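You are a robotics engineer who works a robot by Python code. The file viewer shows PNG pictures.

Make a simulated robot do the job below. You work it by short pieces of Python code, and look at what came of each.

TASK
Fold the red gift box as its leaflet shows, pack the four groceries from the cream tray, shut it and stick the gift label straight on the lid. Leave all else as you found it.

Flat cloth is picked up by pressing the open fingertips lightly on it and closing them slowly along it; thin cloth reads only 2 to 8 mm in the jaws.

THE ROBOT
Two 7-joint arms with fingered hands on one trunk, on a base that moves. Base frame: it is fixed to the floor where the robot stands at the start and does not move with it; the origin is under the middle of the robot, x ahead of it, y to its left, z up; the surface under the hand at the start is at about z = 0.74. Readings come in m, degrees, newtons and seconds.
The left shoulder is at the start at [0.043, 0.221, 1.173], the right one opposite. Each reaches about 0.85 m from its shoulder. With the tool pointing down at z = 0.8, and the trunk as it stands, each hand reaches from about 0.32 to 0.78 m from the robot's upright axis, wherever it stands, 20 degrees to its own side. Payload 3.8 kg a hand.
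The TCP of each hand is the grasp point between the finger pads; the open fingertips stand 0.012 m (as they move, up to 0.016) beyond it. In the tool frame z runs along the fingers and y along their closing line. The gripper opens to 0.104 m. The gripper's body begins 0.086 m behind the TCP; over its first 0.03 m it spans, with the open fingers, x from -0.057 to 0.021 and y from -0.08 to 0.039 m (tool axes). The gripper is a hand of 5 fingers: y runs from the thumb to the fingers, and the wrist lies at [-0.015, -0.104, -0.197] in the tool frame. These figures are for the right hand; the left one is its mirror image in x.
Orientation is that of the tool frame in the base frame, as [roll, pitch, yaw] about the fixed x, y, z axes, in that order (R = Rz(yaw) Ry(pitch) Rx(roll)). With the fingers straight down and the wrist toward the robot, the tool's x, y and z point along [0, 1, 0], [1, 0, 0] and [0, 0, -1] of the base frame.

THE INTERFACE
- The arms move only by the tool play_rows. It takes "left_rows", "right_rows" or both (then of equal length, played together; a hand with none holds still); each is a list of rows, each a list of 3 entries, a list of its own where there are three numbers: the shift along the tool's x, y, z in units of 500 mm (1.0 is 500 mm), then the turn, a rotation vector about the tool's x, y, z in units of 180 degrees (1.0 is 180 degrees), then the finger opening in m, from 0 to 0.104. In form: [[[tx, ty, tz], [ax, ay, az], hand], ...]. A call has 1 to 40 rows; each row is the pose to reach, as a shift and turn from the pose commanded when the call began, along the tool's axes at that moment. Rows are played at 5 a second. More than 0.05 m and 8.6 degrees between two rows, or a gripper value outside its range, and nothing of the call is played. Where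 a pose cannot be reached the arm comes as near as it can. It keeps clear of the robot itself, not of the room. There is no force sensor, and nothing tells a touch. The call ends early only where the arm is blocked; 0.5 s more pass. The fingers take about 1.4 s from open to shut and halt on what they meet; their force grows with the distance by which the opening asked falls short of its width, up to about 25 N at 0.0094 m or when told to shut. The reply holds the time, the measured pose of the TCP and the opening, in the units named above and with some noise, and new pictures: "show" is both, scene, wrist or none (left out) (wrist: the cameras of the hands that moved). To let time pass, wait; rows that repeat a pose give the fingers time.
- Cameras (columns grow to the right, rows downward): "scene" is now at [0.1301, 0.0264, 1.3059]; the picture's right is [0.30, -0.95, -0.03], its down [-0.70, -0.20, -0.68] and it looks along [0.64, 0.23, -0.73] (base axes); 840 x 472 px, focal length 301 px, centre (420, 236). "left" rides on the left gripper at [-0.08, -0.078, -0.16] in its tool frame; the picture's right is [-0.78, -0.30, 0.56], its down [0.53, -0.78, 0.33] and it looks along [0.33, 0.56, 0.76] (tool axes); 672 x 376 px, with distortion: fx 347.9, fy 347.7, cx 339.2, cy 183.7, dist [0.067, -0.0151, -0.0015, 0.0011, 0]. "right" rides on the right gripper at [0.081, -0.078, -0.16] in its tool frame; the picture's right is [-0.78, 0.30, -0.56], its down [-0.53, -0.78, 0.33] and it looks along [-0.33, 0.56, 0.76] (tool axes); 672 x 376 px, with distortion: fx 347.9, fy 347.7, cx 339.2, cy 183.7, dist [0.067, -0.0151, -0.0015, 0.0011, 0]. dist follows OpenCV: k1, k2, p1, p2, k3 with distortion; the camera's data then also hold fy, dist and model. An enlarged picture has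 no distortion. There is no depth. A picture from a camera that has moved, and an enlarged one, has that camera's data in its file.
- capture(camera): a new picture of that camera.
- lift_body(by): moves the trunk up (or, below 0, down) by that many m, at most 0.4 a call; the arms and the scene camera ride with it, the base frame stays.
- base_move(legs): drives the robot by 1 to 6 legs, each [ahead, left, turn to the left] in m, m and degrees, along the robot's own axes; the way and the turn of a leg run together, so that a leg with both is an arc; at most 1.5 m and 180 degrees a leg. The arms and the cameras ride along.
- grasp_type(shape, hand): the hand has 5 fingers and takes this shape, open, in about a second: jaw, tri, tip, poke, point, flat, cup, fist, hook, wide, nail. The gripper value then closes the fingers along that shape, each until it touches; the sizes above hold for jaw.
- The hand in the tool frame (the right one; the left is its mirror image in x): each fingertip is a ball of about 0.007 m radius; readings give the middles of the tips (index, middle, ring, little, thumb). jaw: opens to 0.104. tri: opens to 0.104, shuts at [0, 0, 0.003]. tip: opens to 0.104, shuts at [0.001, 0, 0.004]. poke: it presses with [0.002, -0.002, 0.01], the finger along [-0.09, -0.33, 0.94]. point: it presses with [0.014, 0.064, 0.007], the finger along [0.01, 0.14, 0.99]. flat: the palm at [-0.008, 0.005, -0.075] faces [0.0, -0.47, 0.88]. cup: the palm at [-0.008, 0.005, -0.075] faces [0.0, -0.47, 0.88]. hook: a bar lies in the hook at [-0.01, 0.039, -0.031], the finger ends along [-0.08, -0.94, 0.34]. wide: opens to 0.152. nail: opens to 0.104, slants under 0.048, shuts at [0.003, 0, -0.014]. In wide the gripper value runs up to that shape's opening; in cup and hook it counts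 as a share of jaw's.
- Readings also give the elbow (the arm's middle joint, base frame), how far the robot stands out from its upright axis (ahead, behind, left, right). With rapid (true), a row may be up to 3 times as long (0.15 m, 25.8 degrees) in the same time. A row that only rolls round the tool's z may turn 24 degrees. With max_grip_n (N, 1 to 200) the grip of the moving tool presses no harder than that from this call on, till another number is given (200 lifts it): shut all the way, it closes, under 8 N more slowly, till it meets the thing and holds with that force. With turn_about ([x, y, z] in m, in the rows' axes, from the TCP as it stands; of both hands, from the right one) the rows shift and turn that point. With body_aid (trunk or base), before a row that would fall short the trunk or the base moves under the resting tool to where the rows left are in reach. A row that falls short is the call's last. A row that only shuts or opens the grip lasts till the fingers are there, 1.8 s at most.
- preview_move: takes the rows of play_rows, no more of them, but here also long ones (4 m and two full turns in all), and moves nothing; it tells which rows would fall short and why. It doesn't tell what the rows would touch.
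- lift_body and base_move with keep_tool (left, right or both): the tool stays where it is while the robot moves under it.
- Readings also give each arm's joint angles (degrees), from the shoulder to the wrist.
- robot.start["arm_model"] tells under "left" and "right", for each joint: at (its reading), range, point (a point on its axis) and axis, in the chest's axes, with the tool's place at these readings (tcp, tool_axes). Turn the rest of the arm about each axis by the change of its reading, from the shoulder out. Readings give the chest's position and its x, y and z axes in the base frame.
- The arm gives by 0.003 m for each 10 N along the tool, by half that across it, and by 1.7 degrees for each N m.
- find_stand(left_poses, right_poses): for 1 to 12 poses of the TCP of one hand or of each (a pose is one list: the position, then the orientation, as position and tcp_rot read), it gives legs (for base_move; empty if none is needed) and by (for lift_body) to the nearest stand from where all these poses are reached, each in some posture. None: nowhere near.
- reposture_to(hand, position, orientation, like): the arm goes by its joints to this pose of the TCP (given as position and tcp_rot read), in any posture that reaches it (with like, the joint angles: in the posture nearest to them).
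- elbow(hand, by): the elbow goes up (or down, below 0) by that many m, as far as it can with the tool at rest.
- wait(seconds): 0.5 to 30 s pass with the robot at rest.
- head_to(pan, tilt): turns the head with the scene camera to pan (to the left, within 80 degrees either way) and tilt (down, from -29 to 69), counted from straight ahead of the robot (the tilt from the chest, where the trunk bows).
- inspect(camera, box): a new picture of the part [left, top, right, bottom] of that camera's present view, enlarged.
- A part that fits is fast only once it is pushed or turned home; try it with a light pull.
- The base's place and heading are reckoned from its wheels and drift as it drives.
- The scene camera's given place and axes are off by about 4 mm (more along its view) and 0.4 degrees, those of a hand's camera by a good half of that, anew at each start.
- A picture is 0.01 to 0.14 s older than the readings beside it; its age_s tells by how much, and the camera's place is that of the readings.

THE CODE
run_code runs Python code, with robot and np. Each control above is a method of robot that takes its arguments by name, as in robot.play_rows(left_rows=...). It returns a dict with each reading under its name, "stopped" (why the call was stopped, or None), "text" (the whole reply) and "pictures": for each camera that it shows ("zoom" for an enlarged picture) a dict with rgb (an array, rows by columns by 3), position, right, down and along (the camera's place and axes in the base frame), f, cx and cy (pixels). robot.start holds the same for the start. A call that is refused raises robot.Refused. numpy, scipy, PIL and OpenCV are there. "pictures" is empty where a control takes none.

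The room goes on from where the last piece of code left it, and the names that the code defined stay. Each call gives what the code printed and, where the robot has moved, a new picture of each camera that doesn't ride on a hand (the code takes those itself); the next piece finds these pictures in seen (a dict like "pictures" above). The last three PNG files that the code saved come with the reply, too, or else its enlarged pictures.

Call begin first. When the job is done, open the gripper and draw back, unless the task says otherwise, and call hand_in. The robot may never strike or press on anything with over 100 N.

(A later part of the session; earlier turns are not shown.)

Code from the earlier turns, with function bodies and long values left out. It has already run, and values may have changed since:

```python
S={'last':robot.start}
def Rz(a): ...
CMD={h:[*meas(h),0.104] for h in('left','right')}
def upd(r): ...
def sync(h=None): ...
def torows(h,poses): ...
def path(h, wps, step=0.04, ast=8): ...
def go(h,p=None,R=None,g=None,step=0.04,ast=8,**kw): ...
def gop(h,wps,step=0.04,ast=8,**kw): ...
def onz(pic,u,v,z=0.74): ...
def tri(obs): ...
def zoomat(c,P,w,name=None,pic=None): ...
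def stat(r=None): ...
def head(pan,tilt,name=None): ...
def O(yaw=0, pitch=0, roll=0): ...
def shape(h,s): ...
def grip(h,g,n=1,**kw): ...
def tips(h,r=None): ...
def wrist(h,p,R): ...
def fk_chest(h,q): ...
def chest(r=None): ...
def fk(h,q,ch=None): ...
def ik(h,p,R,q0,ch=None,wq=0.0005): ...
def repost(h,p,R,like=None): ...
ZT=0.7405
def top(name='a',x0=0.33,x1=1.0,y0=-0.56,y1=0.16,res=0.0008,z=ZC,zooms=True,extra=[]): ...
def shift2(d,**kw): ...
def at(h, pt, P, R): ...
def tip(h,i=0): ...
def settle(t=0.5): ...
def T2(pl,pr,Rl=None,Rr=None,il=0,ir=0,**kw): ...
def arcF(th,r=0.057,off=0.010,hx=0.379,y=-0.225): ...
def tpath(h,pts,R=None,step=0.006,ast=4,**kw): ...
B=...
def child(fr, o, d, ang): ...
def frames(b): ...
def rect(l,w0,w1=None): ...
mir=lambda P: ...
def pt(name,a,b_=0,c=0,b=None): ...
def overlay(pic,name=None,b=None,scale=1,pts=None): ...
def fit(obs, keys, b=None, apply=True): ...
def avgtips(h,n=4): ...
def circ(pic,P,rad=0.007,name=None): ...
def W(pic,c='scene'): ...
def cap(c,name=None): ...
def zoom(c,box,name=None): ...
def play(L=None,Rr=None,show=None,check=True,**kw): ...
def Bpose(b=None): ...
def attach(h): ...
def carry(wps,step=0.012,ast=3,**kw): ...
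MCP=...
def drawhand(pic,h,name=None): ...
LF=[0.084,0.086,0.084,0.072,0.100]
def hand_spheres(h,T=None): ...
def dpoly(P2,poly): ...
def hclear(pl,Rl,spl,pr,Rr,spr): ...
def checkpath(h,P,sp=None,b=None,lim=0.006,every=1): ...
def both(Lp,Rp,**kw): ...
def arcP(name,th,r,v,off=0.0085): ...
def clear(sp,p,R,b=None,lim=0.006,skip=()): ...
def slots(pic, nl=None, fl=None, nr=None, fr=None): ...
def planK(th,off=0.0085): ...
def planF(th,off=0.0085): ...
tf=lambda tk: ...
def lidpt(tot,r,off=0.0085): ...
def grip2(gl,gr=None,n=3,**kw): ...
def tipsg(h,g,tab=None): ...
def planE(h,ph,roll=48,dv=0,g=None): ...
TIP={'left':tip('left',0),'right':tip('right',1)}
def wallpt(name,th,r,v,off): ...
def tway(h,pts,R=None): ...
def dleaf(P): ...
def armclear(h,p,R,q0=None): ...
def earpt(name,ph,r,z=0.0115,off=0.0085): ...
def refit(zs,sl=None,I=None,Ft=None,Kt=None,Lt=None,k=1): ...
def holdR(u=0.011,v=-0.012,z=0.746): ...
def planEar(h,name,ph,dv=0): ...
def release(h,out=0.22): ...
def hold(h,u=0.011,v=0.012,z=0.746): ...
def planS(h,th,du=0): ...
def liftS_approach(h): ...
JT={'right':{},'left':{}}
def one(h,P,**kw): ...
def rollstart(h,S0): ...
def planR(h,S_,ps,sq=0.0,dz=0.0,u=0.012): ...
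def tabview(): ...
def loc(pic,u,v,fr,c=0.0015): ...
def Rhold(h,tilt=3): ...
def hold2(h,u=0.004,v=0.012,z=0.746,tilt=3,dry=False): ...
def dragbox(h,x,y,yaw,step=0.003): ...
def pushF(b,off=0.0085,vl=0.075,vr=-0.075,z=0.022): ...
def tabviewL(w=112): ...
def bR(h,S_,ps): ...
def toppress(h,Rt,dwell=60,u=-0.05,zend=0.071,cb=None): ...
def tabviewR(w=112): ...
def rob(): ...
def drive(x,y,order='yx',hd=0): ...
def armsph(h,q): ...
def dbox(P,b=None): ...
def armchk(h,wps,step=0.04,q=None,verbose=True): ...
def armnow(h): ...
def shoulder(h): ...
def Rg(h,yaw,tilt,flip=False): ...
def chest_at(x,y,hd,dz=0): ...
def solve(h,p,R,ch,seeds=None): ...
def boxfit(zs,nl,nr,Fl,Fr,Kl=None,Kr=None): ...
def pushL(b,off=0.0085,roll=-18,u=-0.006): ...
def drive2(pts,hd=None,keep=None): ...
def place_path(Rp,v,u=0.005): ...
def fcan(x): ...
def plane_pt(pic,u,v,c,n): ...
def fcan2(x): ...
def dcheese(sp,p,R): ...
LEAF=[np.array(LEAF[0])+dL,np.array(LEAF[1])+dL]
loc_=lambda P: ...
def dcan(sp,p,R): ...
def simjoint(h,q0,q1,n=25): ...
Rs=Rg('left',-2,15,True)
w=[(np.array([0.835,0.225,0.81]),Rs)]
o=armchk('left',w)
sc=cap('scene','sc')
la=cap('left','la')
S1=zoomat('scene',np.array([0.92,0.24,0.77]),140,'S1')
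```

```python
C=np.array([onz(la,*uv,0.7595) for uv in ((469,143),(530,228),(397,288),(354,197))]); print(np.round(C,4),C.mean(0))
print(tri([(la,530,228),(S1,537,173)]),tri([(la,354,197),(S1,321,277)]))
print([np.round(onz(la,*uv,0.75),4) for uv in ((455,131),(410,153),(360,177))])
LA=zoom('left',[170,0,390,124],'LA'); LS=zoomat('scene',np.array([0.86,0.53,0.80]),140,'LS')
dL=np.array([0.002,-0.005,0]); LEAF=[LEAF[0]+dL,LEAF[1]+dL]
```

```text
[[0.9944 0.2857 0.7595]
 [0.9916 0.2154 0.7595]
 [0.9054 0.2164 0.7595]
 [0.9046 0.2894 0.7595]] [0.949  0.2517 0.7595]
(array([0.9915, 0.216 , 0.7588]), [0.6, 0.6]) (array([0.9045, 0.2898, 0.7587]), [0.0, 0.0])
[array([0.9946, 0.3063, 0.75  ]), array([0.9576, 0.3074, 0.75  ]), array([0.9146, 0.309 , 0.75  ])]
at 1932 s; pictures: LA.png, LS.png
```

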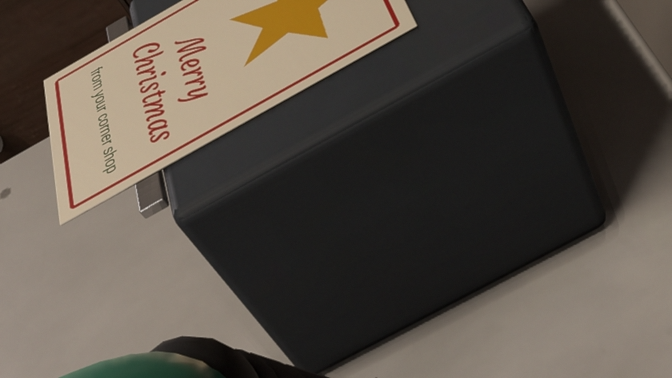

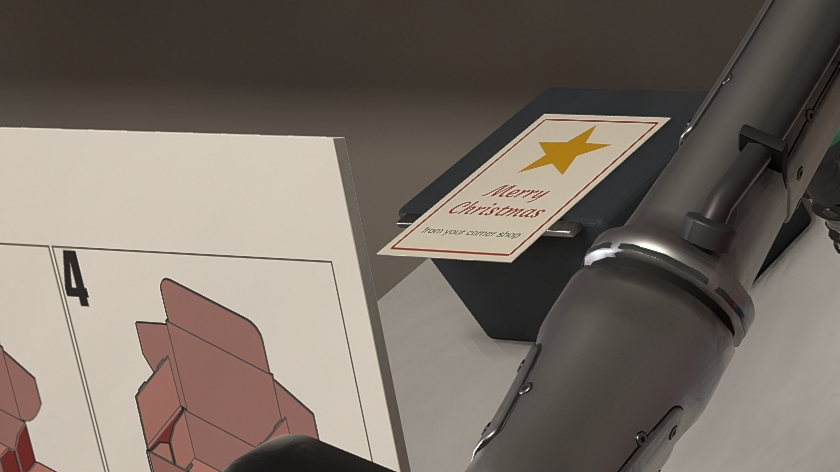

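```python
LB={}
for n,o in dict(nl=[(LA,44,79),(LS,377,254)],nr=[(LA,60,224),(LS,512,261)],fr=[(LA,417,28),(LS,671,118)],bar=[(LA,141,210),(LS,574,227)]).items():
    X,e=tri(o); LB[n]=X; print(n,np.round(X,4),e)
print(onz(LS,543,114,LB['fr'][2]),onz(LA,604,226,ZT),onz(LA,300,374,ZT),onz(LS,492,338,ZT))
drive2([(0.172,-0.225)]); armnow('left'); stat()
Rs=Rg('left',-2,15,True); ps=np.array([0.953,0.2515,0.762])
w=[(ps+[0,0,0.035],Rs,0.082),(ps,)]; o=armchk('left',w); print(robot.preview_move(left_rows=torows('left',path('left',w)))['text'][:300])
```

```text
nl [0.8271 0.5178 0.8161] [0.8, 0.8]
nr [0.8244 0.4406 0.8163] [0.4, 0.4]
fr [0.9386 0.4375 0.815 ] [0.2, 0.2]
bar [0.8494 0.426  0.8166] [0.3, 0.3]
[0.941  0.5139 0.815 ] [0.9639 0.4154 0.7405] [0.8548 0.4237 0.7405] [0.8614 0.5366 0.7405]
STOPPED stopped in leg 1: the robot was blocked; the commanded pose is now the measured one
robot [  0.168  -0.22  -21.9  ]
leaf arm 20 hand 194  box arm 158 hand 366
left [0.9254 0.2351 0.7864] [-14.2  -0.2  87.6] g 0.0839 err mm [0. 0. 0.] ang 0.0 J [50.5, 51.9, -4.6, 59.4, 7.4, -87.0, 89.7] elb [0.53 0.11 0.93]
right [ 0.093  -0.6009  0.5372] [  0.4  -9.  -16.6] g 0.0428 err mm [0. 0. 0.] ang 0.0 J [-61.6, -0.7, 32.4, 107.8, 119.6, -36.6, -110.1] elb [-0.1  -0.37  0.96]
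t 1935.5 stopped None chest [ 0.209 -0.24   1.067]
ikerr 0.0  leaf arm 34 hand 215  box arm 143 hand 394 q [ 61.  48.  -9.  42.   3. -76.  88.] elb [0.56 0.09 0.94]
every row is in reach
left fingertips at the last pose, as now bent (base frame): [[0.857, 0.528, 0.761], [0.841, 0.524, 0.756], [0.824, 0.522, 0.755], [0.808, 0.515, 0.766], [0.873, 0.43, 0.76]]
at 1936 s; pictures: scene
```

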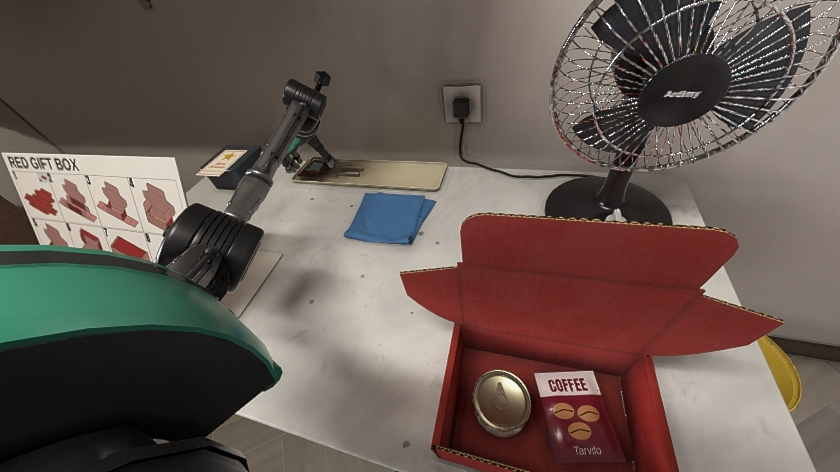

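```python
print(S['last']['trunk travel left (down, up)'])
drive2([(0.138,-0.222)]); armnow('left'); stat(); print(S['last']['trunk travel left (down, up)'])
sc2=cap('scene'); print(onz(sc2,400,440,0.7405)); r0=cap('right','r0'); la=cap('left','la')
```

```text
[-0.146, 0.311]
robot [  0.137  -0.228 -21.8  ]
leaf arm 36 hand 167  box arm 171 hand 342
left [0.8959 0.2325 0.7864] [-14.2  -0.2  87.6] g 0.0839 err mm [0. 0. 0.] ang 0.0 J [50.3, 51.9, -4.5, 59.5, 7.4, -87.0, 89.8] elb [0.5  0.11 0.93]
right [ 0.0635 -0.6035  0.5372] [  0.4  -9.  -16.5] g 0.0428 err mm [0. 0. 0.] ang 0.0 J [-61.6, -0.7, 32.4, 107.8, 119.6, -36.6, -110.0] elb [-0.13 -0.37  0.96]
t 1937.5 stopped None chest [ 0.179 -0.243  1.066]
[-0.146, 0.311]
[ 0.3721 -0.1405  0.7405]
at 1938 s; pictures: scene, r0.png, la.png
```

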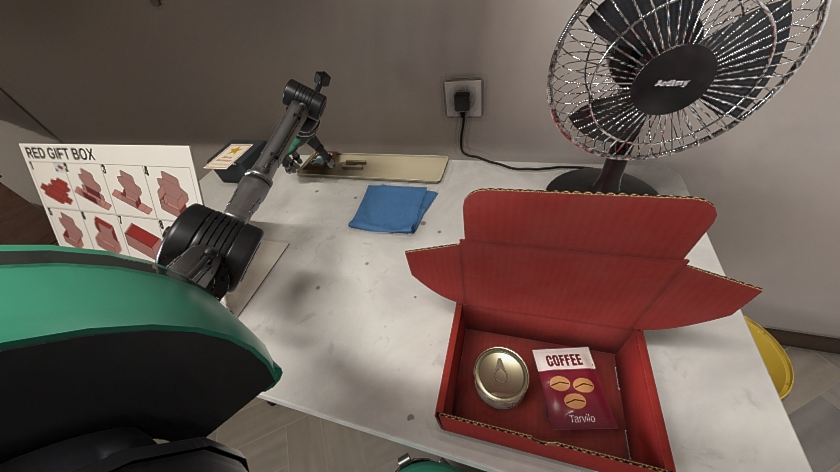

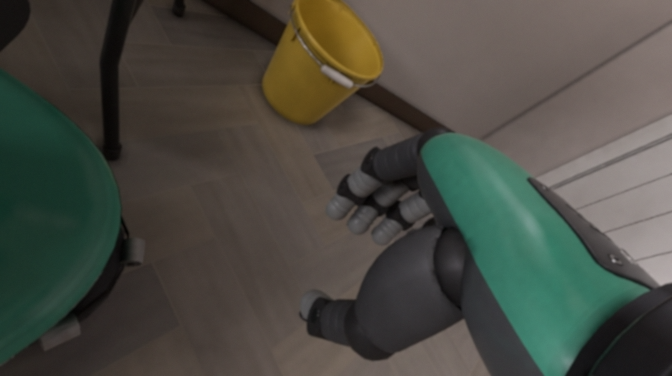

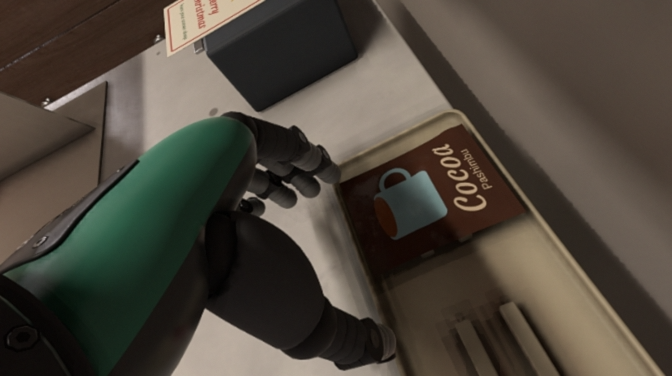

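```python
C=np.array([onz(la,*uv,0.7595) for uv in ((462,124),(527,214),(385,282),(340,182))]); print(np.round(C,4),C.mean(0))
Rs=Rg('left',-2,18,True); ps=np.array([C.mean(0)[0]+0.002,C.mean(0)[1],0.7635])
for s_ in ((0.137,-0.228,-21.8),(0.137,-0.20,-21.8),(0.137,-0.18,-21.8)): print(s_,solve('left',ps,Rs,chest_at(*s_)))
```

```text
[[0.9936 0.2843 0.7595]
 [0.9902 0.2128 0.7595]
 [0.9045 0.2128 0.7595]
 [0.904  0.2894 0.7595]] [0.9481 0.2498 0.7595]
(0.137, -0.228, -21.8) (array([ 76.,  47., -27.,  25.,  10., -66.,  92.]), np.float64(0.0), np.float64(0.0), 'd 0.618', 'elb', array([0.55, 0.07, 0.98]), 'leaf 68 box 142')
(0.137, -0.2, -21.8) (array([ 70.,  47., -22.,  34.,   8., -72.,  94.]), np.float64(0.0), np.float64(0.0), 'd 0.610', 'elb', array([0.55, 0.1 , 0.96]), 'leaf 41 box 166')
(0.137, -0.18, -21.8) (array([ 68.,  46., -21.,  39.,   6., -75.,  96.]), np.float64(0.0), np.float64(0.0), 'd 0.605', 'elb', array([0.54, 0.12, 0.95]), 'leaf 24 box 182')
at 1938 s; pictures: none, as the robot has not moved
```

```python
w=[(np.array([0.90,0.24,0.795]),Rs,0.08),(ps+[-0.012,0,0.028],Rs)]
o=armchk('left',w); gop('left',w,step=0.01); settle(); armnow('left')
drive2([(0.137,-0.208)],keep='left'); armnow('left'); stat()
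w=[(ps+[0,0,0.022],Rs),(ps+[0,0,0.014],Rs)]; print(robot.preview_move(left_rows=torows('left',path('left',w+[(ps,)],0.006)))['text'][:200])
gop('left',w,step=0.006); settle(); armnow('left'); stat(); print(np.round(tips('left'),4)); la=cap('left','la')
```

```text
ikerr 0.0  leaf arm 32 hand 157  box arm 150 hand 343 q [ 66.  48.  -9.  41.   2. -76.  88.] elb [0.54 0.08 0.95]
leaf arm 52 hand 190  box arm 150 hand 376
robot [  0.138  -0.207 -21.7  ]
leaf arm 34 hand 191  box arm 167 hand 376
left [0.9375 0.2493 0.7919] [-18.    0.   87.8] g 0.0784 err mm [0. 0. 0.] ang 0.0 J [63.4, 47.4, -9.1, 44.7, 1.8, -78.5, 89.7] elb [0.53 0.1  0.95]
right [ 0.062  -0.5829  0.5373] [  0.4  -9.  -16.5] g 0.0428 err mm [0. 0. 0.] ang 0.0 J [-61.6, -0.7, 32.4, 107.8, 119.6, -36.6, -110.0] elb [-0.13 -0.35  0.96]
t 1941.4 stopped None chest [ 0.179 -0.222  1.067]
every row is in reach
left fingertips at the last pose, as now bent (base frame): [[0.855, 0.525, 0.762], [0.839, 0.522, 0.756], [0.822, 0.519, 0.754], [0.805, 0.514, 0.764], [0.87, 0.431, 0.761]]
leaf arm 48 hand 205  box arm 153 hand 385
left [0.9501 0.2506 0.7771] [-18.    0.   87.8] g 0.0784 err mm [ 0.1  0.8 -0.4] ang 0.2 J [69.9, 44.7, -11.6, 34.0, -1.1, -72.7, 89.7] elb [0.55 0.09 0.96]
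right [ 0.0619 -0.583   0.5374] [  0.4  -9.  -16.5] g 0.0428 err mm [-0.  -0.1  0.1] ang 0.0 J [-61.6, -0.7, 32.4, 107.8, 119.6, -36.6, -110.1] elb [-0.13 -0.35  0.96]
t 1943.2 stopped None chest [ 0.179 -0.222  1.067]
[[0.9593 0.2973 0.7753]
 [0.9418 0.2988 0.7699]
 [0.9264 0.2999 0.7674]
 [0.9084 0.2996 0.7771]
 [0.9491 0.2027 0.7747]]
at 1943 s; pictures: scene, la.png
```

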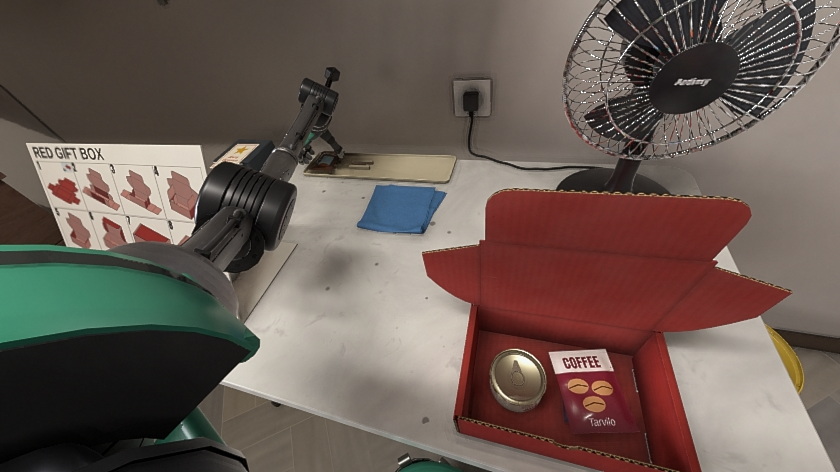

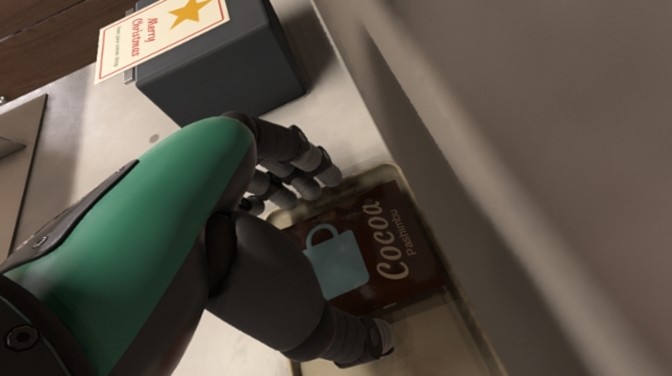

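```python
go('left',ps+[0,-0.001,0.003],Rs,0.075,step=0.004); settle(); print(np.round(tips('left'),4))
one('left',[(ps+[0,-0.001,0.001],Rs,0.071),(ps,Rs,0.066),(ps,Rs,0.05)],max_grip_n=6); settle(1)
print(S['last']['left_grip_width'],np.round(tips('left'),4))
go('left',ps+[-0.002,0,0.02],step=0.004); settle(); print(S['last']['left_grip_width']); armnow('left')
la=cap('left','la')
```

```text
[[0.9584 0.2938 0.7651]
 [0.9425 0.2942 0.7596]
 [0.9261 0.2959 0.7571]
 [0.9068 0.2963 0.7668]
 [0.949  0.2045 0.7635]]
0.0599 [[0.9594 0.2887 0.7607]
 [0.9429 0.2899 0.7555]
 [0.9266 0.2897 0.7533]
 [0.9082 0.2905 0.7616]
 [0.95   0.2144 0.7592]]
0.0601
leaf arm 45 hand 203  box arm 156 hand 385
at 1949 s; pictures: scene, la.png
```

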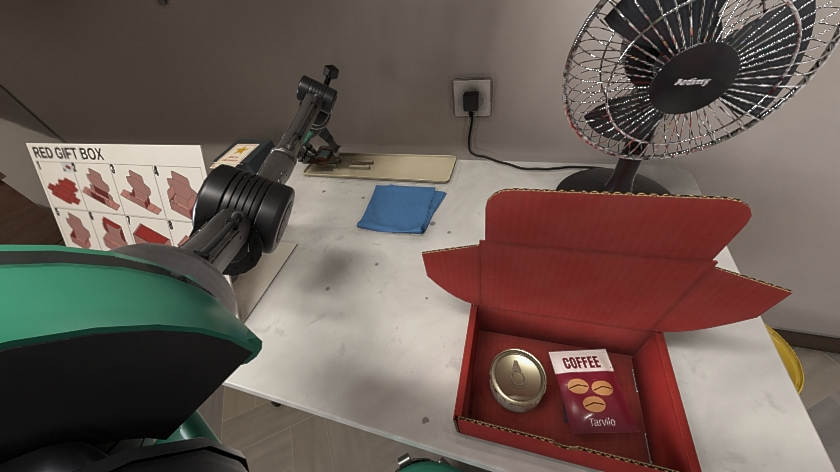

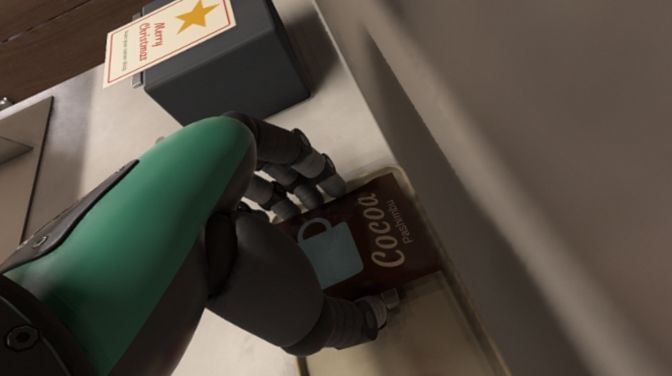

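```python
LA2=zoom('left',[80,0,300,124],'LA2')
go('left',ps+[-0.008,-0.015,0.045],step=0.008); armnow('left')
w=[(np.array([0.925,0.08,0.825]),Rs)]; o=armchk('left',w); gop('left',w,step=0.012); settle(); armnow('left'); print(S['last']['left_grip_width'])
drive2([(-0.21,-0.23)]); armnow('left'); head(14,38); stat()
zs=zoomat('scene',pt('base',0,0,0.06),220,'zs'); overlay(zs,'ov')
```

```text
leaf arm 38 hand 195  box arm 163 hand 372
ikerr 0.0  leaf arm 42 hand 205  box arm 120 hand 285 q [  62.   37.  -14.   66.   -4. -101.  100.] elb [0.54 0.06 0.92]
leaf arm 71 hand 258  box arm 121 hand 285
0.0589
robot [ -0.214  -0.23  -22.3  ]
leaf arm 225 hand 84  box arm 89 hand 74
left [0.5739 0.0542 0.8245] [-18.1   0.   87.6] g 0.0598 err mm [ 0.1  0.1 -0.2] ang 0.0 J [61.5, 37.5, -13.7, 66.3, -3.3, -100.8, 100.0] elb [0.19 0.03 0.92]
right [-0.2909 -0.6058  0.5378] [  0.5  -9.  -16.7] g 0.0428 err mm [0.1 0.1 0. ] ang 0.0 J [-61.6, -0.7, 32.4, 107.9, 119.6, -36.6, -110.0] elb [-0.48 -0.37  0.96]
t 1958.7 stopped None chest [-0.174 -0.245  1.066]
at 1959 s; pictures: scene, LA2.png, zs.png, ov.png
```

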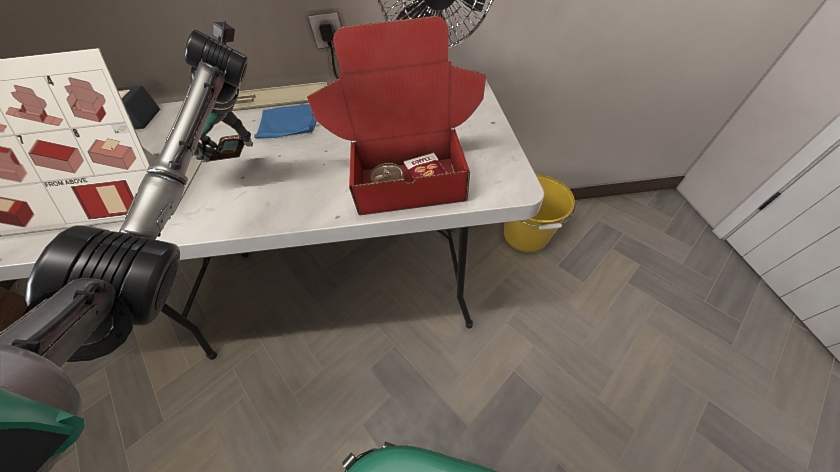

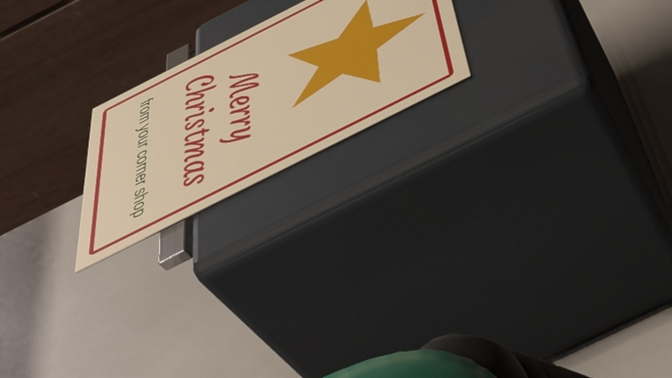

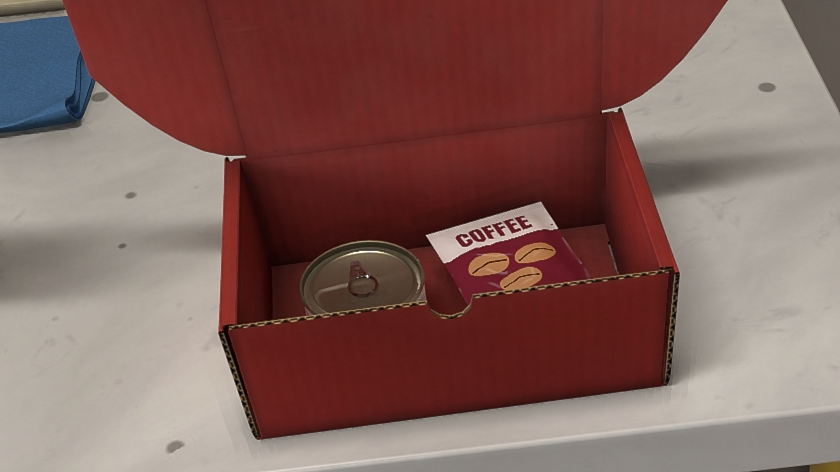

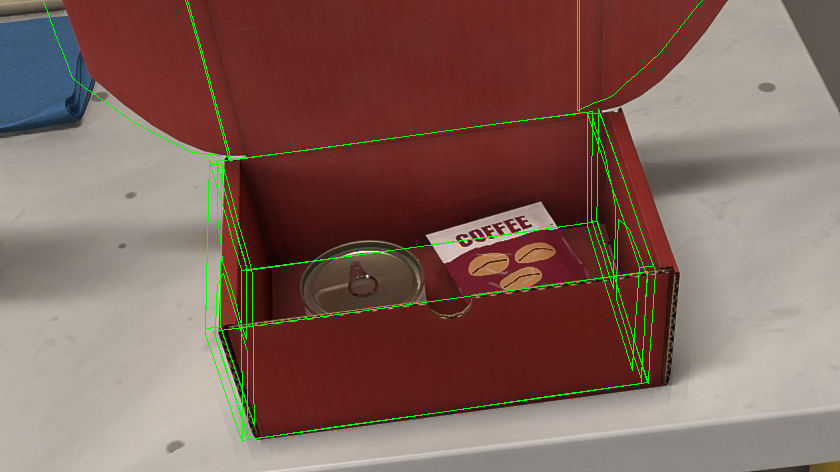

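```python
boxfit(zs,(258,438),(669,385),(229,328),(672,270),(245,156),(603,113))
print('can',loc_(onz(zs,363,281,0.779)))
spl=hand_spheres('left'); Tn=np.array(S['last']['left_fingertips']); To=Tn+np.array([[0,0.004,0]]*4+[[0,-0.009,0]]); spo=hand_spheres('left',To)
sT=np.array([0.002,0,0.004]); nT=Rs.T@np.array([0,0,1.0])
for yaw,tilt in ((8,-3),(12,-5),(15,-7)):
    R=Rg('left',B['yaw']+yaw,tilt); p=pt('base',0.002,0.039,0.05)-R@sT
    print(yaw,tilt,clear(spo,p,R,lim=0.008,skip=('FL','KL','SL','FR','KR','SR')),np.round(R@nT,2))
Rp=Rg('left',B['yaw']+12,-5); pp=pt('base',0.002,0.039,0.0505)-Rp@sT
w=[(np.array([0.50,0.03,0.84]),O(45,8)),(np.array([0.47,-0.03,0.85]),O(-10,8)),(np.array([0.43,-0.11,0.86]),O(-55,0)),(pt('base',-0.03,0.09,0.12),Rp),(pp+[-0.012,0.0,0.07],Rp)]
o=armchk('left',w); print(robot.preview_move(left_rows=torows('left',path('left',w)))['text'][:100])
```

```text
{'x': 0.4618, 'y': -0.3066, 'yaw': -1.346} resid mm [1.  1.6 1.8 2.3 2.8 1.7]
can [0.0007 0.0442 0.037 ]
8 -3 ['lid:little 7', 'PL:thumb 3', 'IL:thumb 1'] [-0.26 -0.03  0.97]
12 -5 ['lid:little 3', 'PL:thumb 3', 'IL:thumb 2'] [-0.22 -0.04  0.97]
15 -7 ['K:little 6', 'lid:little 1', 'PL:thumb 4', 'IL:thumb 2'] [-0.19 -0.05  0.98]
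ikerr 0.0  leaf arm 237 hand 86  box arm 69 hand 16 q [ 69.  34. -27.  75.  74. -90. -35.] elb [0.21 0.   0.93]
every row is in reach
left fingertips at the last pose, as now bent (base frame): [[0.515, -0.185, 0
at 1959 s; pictures: scene
```

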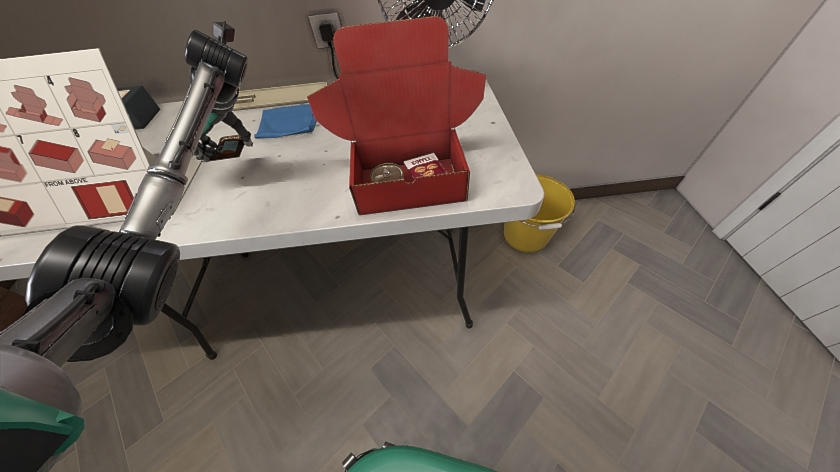

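```python
gop('left',w,step=0.022,ast=5); settle(); sync('left'); stat(); armnow('left')
la0=cap('left'); overlay(la0,'ov')
gop('left',[(pp+[-0.002,0.0,0.03],Rp),(pp,)],step=0.008); settle()
p=CMD['left'][0]; one('left',[(p,Rp,g) for g in (0.061,0.067,0.073)]); settle(); print(S['last']['left_grip_width'])
go('left',pp+[-0.002,-0.002,0.02],step=0.004); go('left',pp+[-0.014,0.0,0.075],step=0.015); gop('left',[(pt('base',-0.05,0.19,0.125),Rg('left',25,10),0.07)],step=0.025); settle()
la=cap('left','la'); zs=zoomat('scene',pt('base',0,0,0.06),220,'zs'); stat()
```

```text
left [ 0.452  -0.2683  0.8674] [ -4.8   0.3 -79.1] g 0.0553 err mm [0. 0. 0.] ang 0.0 J [70.3, 34.7, -28.8, 74.7, 75.7, -89.1, -34.5] elb [0.21 0.01 0.94]
right [-0.2909 -0.6059  0.5378] [  0.5  -9.  -16.7] g 0.0428 err mm [ 0.1 -0.   0. ] ang 0.0 J [-61.6, -0.7, 32.4, 107.8, 119.6, -36.6, -110.1] elb [-0.48 -0.37  0.96]
t 1967.4 stopped None chest [-0.174 -0.245  1.067]
leaf arm 313 hand 337  box arm 69 hand 15
0.0755
left [ 0.4165 -0.1154  0.8662] [  9.7  -0.2 -65. ] g 0.0709 err mm [ 0.2  0.  -0.8] ang 0.4 J [35.4, 65.4, -6.4, 108.6, 78.1, -74.0, -24.9] elb [0.11 0.16 0.95]
right [-0.2909 -0.6058  0.5378] [  0.5  -9.  -16.7] g 0.0428 err mm [0.  0.1 0. ] ang 0.0 J [-61.7, -0.7, 32.4, 108.0, 119.6, -36.6, -110.0] elb [-0.48 -0.37  0.96]
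t 1977.8 stopped None chest [-0.174 -0.245  1.066]
at 1978 s; pictures: scene, ov.png, la.png, zs.png
```

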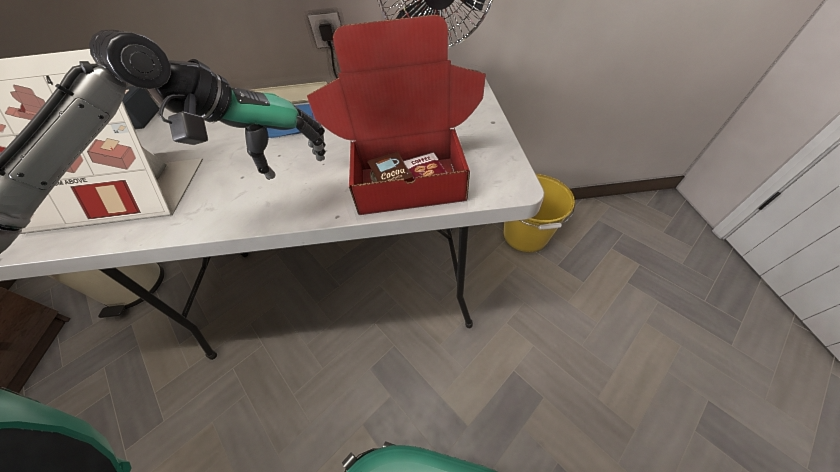

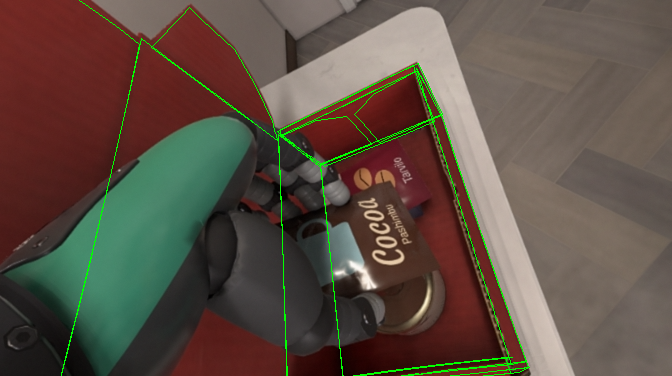

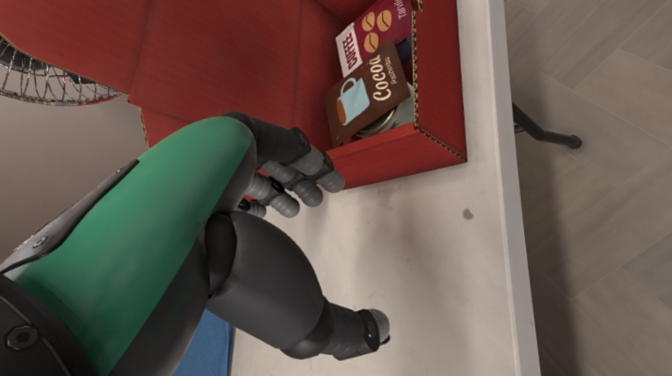

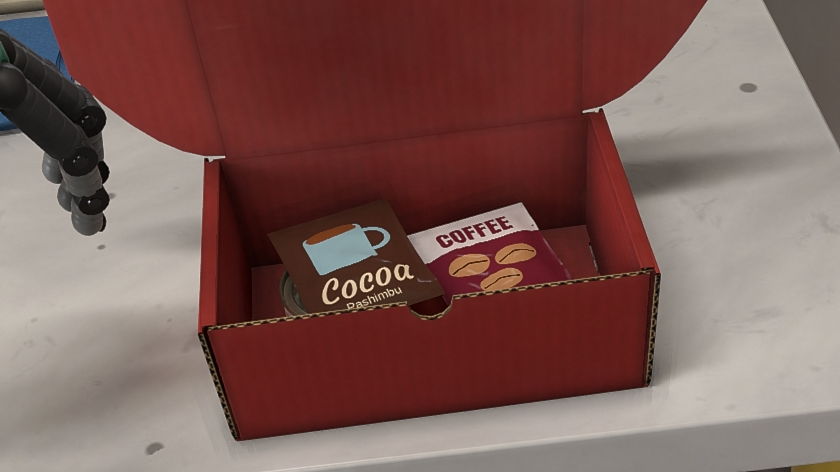

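```python
rr=upd(robot.lift_body(by=0.09,keep_tool='left')); settle(); sync(); stat()
drive2([],hd=1.0); drive2([(-0.12,-0.305)],hd=-1.3); head(0,48); stat()
r=rob()
wr=[(np.array([r[0]+0.30,r[1]-0.34,0.72]),O(20,20)),(np.array([r[0]+0.40,r[1]-0.30,0.84]),O(45,20),0.06)]
print(robot.preview_move(right_rows=torows('right',path('right',wr)))['text'][:100])
gop('right',wr,step=0.035); settle(); stat()
zs=zoomat('scene',pt('base',0,0,0.12),330,'zs'); overlay(zs,'ov')
```

```text
left [ 0.4166 -0.1151  0.8655] [  9.7  -0.2 -65. ] g 0.0709 err mm [0. 0. 0.] ang 0.0 J [28.1, 57.7, -16.2, 97.9, 71.0, -63.8, -32.1] elb [0.08 0.15 1.02]
right [-0.2915 -0.6054  0.6277] [  0.1  -9.2 -16.8] g 0.0428 err mm [0. 0. 0.] ang 0.0 J [-53.8, -12.7, 43.1, 107.9, 95.7, -48.8, -97.9] elb [-0.46 -0.32  1.  ]
t 1980.5 stopped None chest [-0.207 -0.232  1.164]
robot [-0.214 -0.231  1.7  ]
robot [-0.12  -0.304 -1.7  ]
left [0.4307 0.024  0.8656] [  9.7  -0.2 -44.6] g 0.0709 err mm [ 0.1 -0.  -0.1] ang 0.0 J [28.1, 57.7, -16.2, 98.0, 71.1, -63.8, -32.1] elb [0.02 0.15 1.02]
right [-0.0603 -0.6843  0.6281] [ 0.2 -9.2  3.7] g 0.0428 err mm [ 0.1 -0.  -0.1] ang 0.1 J [-53.8, -12.8, 43.1, 108.0, 95.7, -48.8, -97.9] elb [-0.32 -0.47  1.  ]
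t 1986.1 stopped None chest [-0.113 -0.305  1.163]
every row is in reach
right fingertips at the last pose, as now bent (base frame): [[0.429, -0.489, 
left [0.4308 0.0239 0.8655] [  9.7  -0.2 -44.6] g 0.0709 err mm [ 0.2 -0.  -0.2] ang 0.0 J [28.1, 57.7, -16.2, 97.9, 71.0, -63.8, -32.1] elb [0.02 0.15 1.02]
right [ 0.2788 -0.6047  0.8389] [  0.2 -19.9  44.6] g 0.0594 err mm [-1.3 -0.9 -1.1] ang 0.4 J [-19.2, 41.0, 22.4, 119.3, 87.6, -58.6, -50.8] elb [-0.15 -0.72  0.96]
t 1989.7 stopped None chest [-0.113 -0.305  1.163]
at 1990 s; pictures: scene, zs.png, ov.png
```

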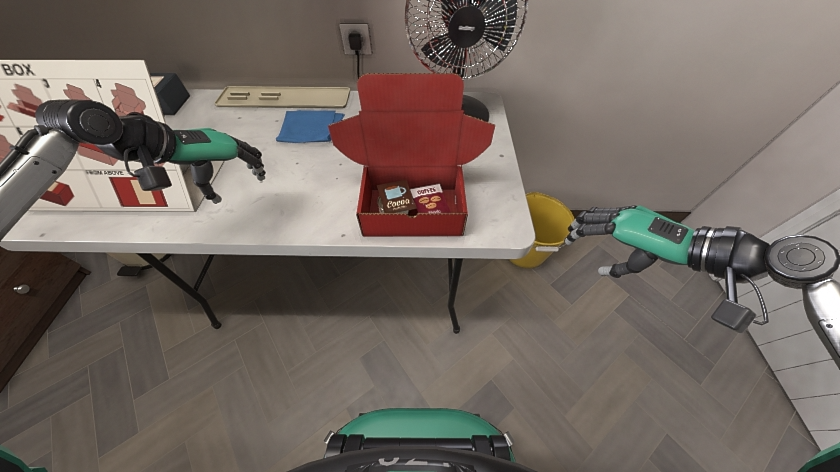

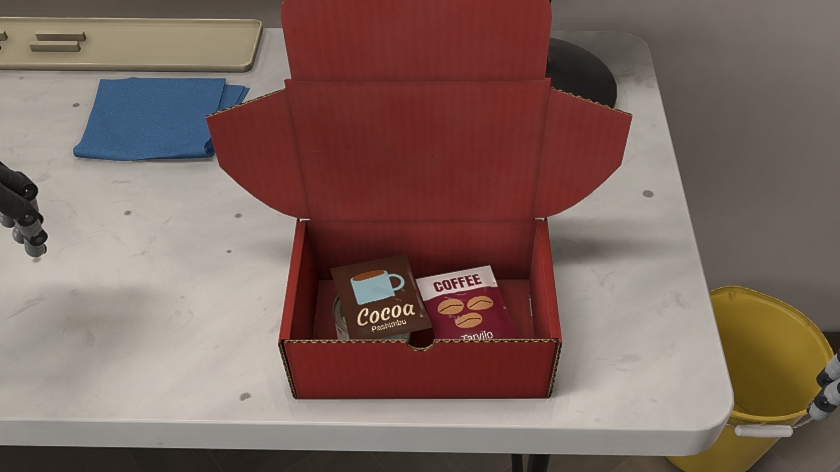

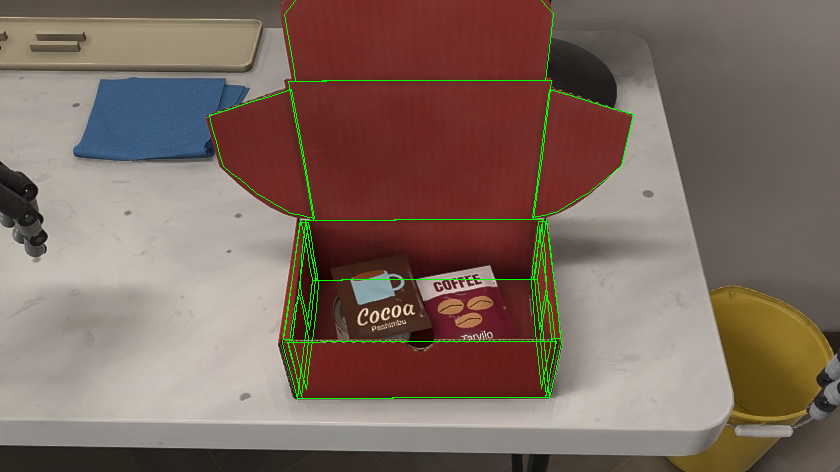

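```python
print(MCP,LF); print({k:np.round(np.array(v)[[0,1,4]],4).tolist() for k,v in JT['left'].items()})
z1=zoomat('scene',pt('lid',0.1,0.09),170,'z1'); z2=zoomat('scene',pt('lid',0.1,-0.09),170,'z2')
```

```text
[[ 0.012  0.026 -0.075]
 [-0.008  0.028 -0.075]
 [-0.027  0.026 -0.075]
 [-0.045  0.015 -0.08 ]
 [ 0.008 -0.032 -0.092]] [0.084, 0.086, 0.084, 0.072, 0.1]
{0.104: [[-0.0053, 0.0594, 0.0029], [0.0109, 0.059, 0.0033], [0.0003, -0.0603, 0.0023]], 0.07: [[-0.0063, 0.0424, 0.0043], [0.0117, 0.0417, 0.0041], [-0.0001, -0.0427, 0.0027]], 0.04: [[-0.0066, 0.027, 0.0043], [0.0114, 0.0272, 0.003], [-0.0006, -0.0288, 0.0031]], 0.012: [[-0.0063, 0.0129, 0.0042], [0.0106, 0.0128, 0.0046], [0.0004, -0.0141, 0.0026]], 0.1: [[-0.0055, 0.0532, 0.0053], [0.011, 0.057, 0.0049], [0.0008, -0.0569, 0.0018]]}
at 1990 s; pictures: z1.png, z2.png
```

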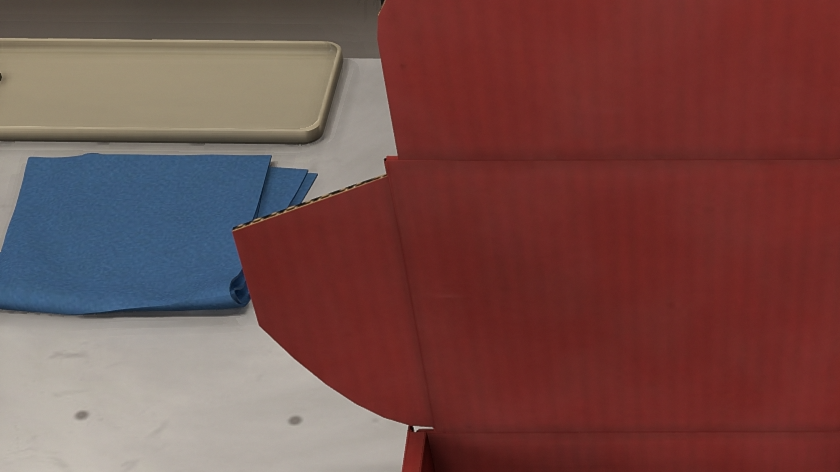

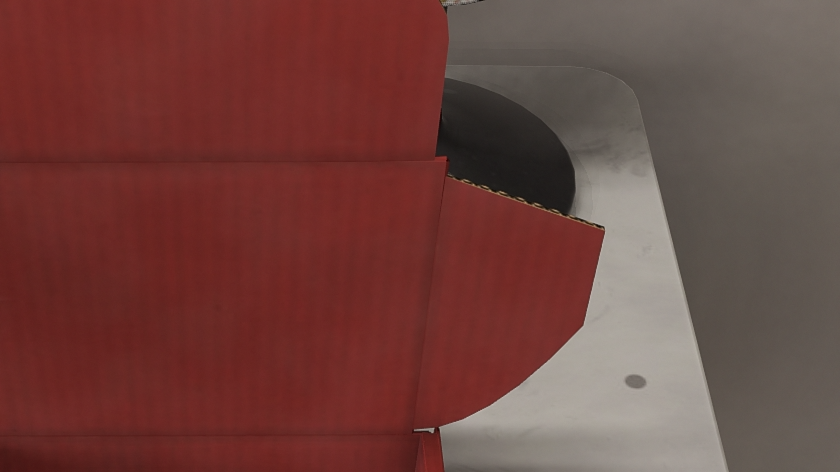

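```python
drive2([(-0.02,-0.305)]); armnow('left')
shape('left','point'); shape('right','point'); settle(); sync()
zs=zoomat('scene',pt('base',0,0,0.12),360,'zs'); overlay(zs,'ov')
TIP['left']=np.array([-0.0138,0.0625,0.0]); TIP['right']=np.array([0.0138,0.0625,0.0]); spl=hand_spheres('left'); spr=hand_spheres('right'); SP={'left':spl,'right':spr}
def planW(h,th,r=0.055,a=0.072,off=0.0085):
    s=1 if h=='left' else -1; n='WL' if s==1 else 'WR'; b=dict(B); b[n]=th
    R=Rz(B['yaw'])@O(-s*np.interp(th,[0,45,90,130],[100,92,82,72]),np.interp(th,[0,90],[30,40]))
    return at(h,TIP[h],pt(n,r,-s*a,-off,b=b),R),R
def prop(h,v=0.02,a=0.09,off=0.0085):
    s=1 if h=='left' else -1; R=Rz(B['yaw'])@O(-s*35,48)
    return at(h,TIP[h],pt('lid',a,-s*v,off),R),R
for th in (-15,0,30,60,90,115,132):
    b=dict(B); b['WL']=b['WR']=max(th,0); p,R=planW('left',th); p2,R2=planW('right',th)
    print(th,np.round(p,3),clear(spl,p,R,b,lim=0.008),hclear(p,R,spl,p2,R2,spr),hclear(p,R,spl,*prop('right'),spr),solve('left',p,R,chest(),seeds=([40,50,-30,80,90,-60,-60],)))
print(clear(spr,*prop('right'),lim=0.02))
```

```text
robot [-0.021 -0.308 -1.7  ]
leaf arm 173 hand 137  box arm 245 hand 117
point 0.0 [[-0.0144, 0.066, -0.0025], [0.0102, -0.0061, -0.0561], [0.0246, -0.0106, -0.0581], [0.0383, -0.011, -0.0615], [-0.0187, 0.0333, -0.0276]]
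point 0.0 [[0.0141, 0.0672, -0.0024], [-0.0087, -0.0074, -0.0554], [-0.0247, -0.0118, -0.0578], [-0.0376, -0.0113, -0.0607], [0.0191, 0.0345, -0.0289]]
-15 [ 0.582 -0.112  0.858] [] (279, 'index', 'index') (117, 'index', 'index') (array([  75.,   19.,  -31.,   11.,   98., -102., -111.]), np.float64(10.7), np.float64(3.4), 'd 0.623', 'elb', array([ 0.31, -0.01,  1.08]), 'leaf 88 box 170')
0 [ 0.568 -0.107  0.858] ['WL:indexTip -0'] (288, 'index', 'index') (118, 'index', 'index') (array([  75.,   19.,  -30.,   11.,   97., -104., -112.]), np.float64(5.4), np.float64(1.7), 'd 0.623', 'elb', array([ 0.3 , -0.01,  1.07]), 'leaf 82 box 173')
30 [ 0.535 -0.109  0.855] ['WL:indexTip -0'] (281, 'index', 'index') (115, 'index', 'index') (array([ 54.,  30., -26.,  45., 109., -98., -96.]), np.float64(0.0), np.float64(0.0), 'd 0.595', 'elb', array([0.25, 0.05, 1.  ]), 'leaf 74 box 189')
60 [ 0.506 -0.126  0.852] ['WL:indexTip -1'] (247, 'index', 'index') (103, 'index', 'index') (array([ 40.,  36., -22.,  65., 115., -87., -89.]), np.float64(0.0), np.float64(0.0), 'd 0.554', 'elb', array([0.19, 0.07, 0.97]), 'leaf 94 box 183')
90 [ 0.488 -0.153  0.849] ['WL:indexTip -1'] (195, 'index', 'index') (83, 'index', 'index') (array([ 29.,  37., -18.,  79., 117., -76., -85.]), np.float64(0.0), np.float64(0.0), 'd 0.518', 'elb', array([0.15, 0.08, 0.95]), 'leaf 128 box 167')
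115 [ 0.483 -0.177  0.849] ['WL:indexTip -1'] (146, 'index', 'index') (62, 'index', 'index') (array([ 22.,  38., -17.,  88., 114., -65., -81.]), np.float64(0.0), np.float64(0.0), 'd 0.488', 'elb', array([0.13, 0.09, 0.94]), 'leaf 162 box 153')
132 [ 0.487 -0.192  0.849] ['WL:indexTip -1'] (117, 'index', 'index') (47, 'index', 'index') (array([ 21.,  37., -17.,  91., 112., -59., -78.]), np.float64(0.0), np.float64(0.0), 'd 0.476', 'elb', array([0.12, 0.08, 0.94]), 'leaf 182 box 142')
['lid:indexTip 1']
at 1996 s; pictures: scene, zs.png, ov.png
```

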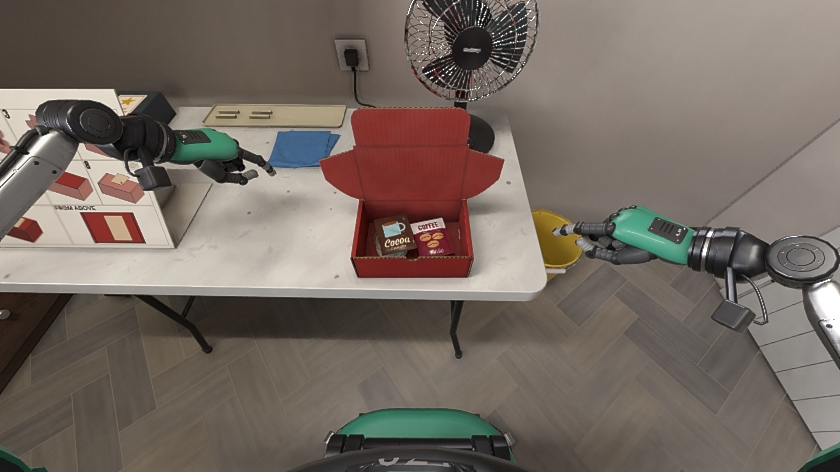

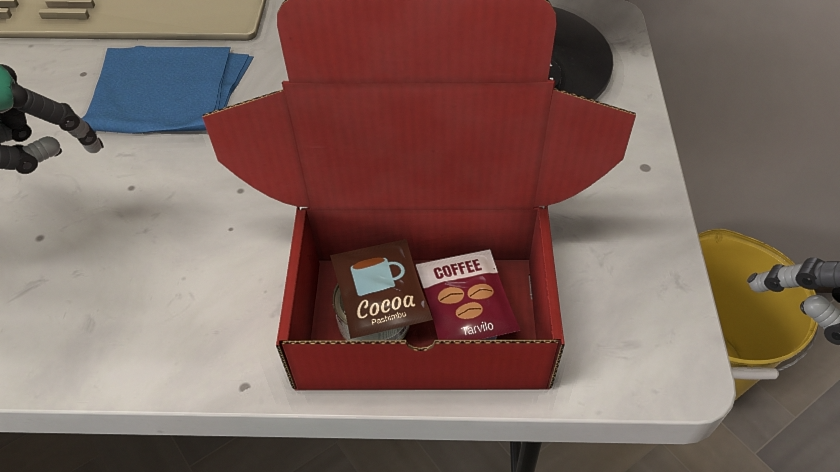

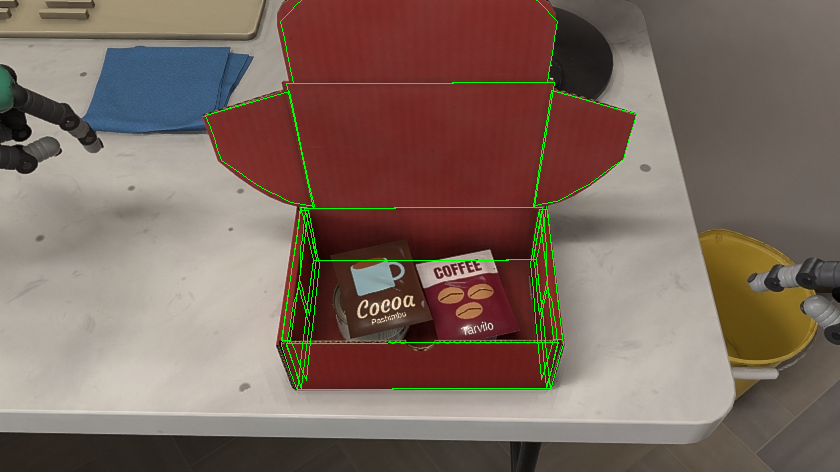

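```python
B['y']+=0.001
gop('left',[(np.array([0.47,-0.03,0.88]),O(-70,25))],step=0.025)
drive2([(0.02,-0.306)]); armnow('left')
def planW(h,th,r=0.055,a=0.072,off=0.0085):
    s=1 if h=='left' else -1; n='WL' if s==1 else 'WR'; b=dict(B); b[n]=th
    R=Rz(B['yaw'])@O(-s*np.interp(th,[0,45,90,130],[95,90,82,72]),np.interp(th,[0,90],[30,40]))
    return at(h,TIP[h],pt(n,r,-s*a,-off,b=b),R),R
def wing_approach(h,go_=True):
    s=1 if h=='left' else -1
    p0,R0=planW(h,0,off=0.024)
    w=[(p0+[-0.04,s*0.055,0.01],Rz(s*10)@R0),(p0+[0,s*0.05,0.005],R0),(p0,R0)]
    o=armchk(h,w,step=0.02); print(robot.preview_move(**{h+'_rows':torows(h,path(h,w))})['text'][:60]); return w,o
p,R=prop('right',off=0.04); wr=[(p+[-0.03,-0.1,0.02],O(45,35)),(p,R)]; o=armchk('right',wr)
w,o=wing_approach('left')
zs=zoomat('scene',pt('base',0,0,0.12),380,'zs'); overlay(zs,'ov')
```

```text
robot [ 0.02  -0.304 -1.6  ]
leaf arm 112 hand 95  box arm 273 hand 53
ikerr 0.0  leaf arm 654 hand 479  box arm 102 hand 32 q [-14.   7. -18. 124.  46. -23. -45.] elb [-0.02 -0.55  0.88]
ikerr 0.0  leaf arm 22 hand 7  box arm 184 hand 15 q [ 55.  29. -23.  46. 103. -99. -95.] elb [0.29 0.04 1.  ]
every row is in reach
left fingertips at the last pose, as n
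at 2000 s; pictures: scene, zs.png, ov.png
```

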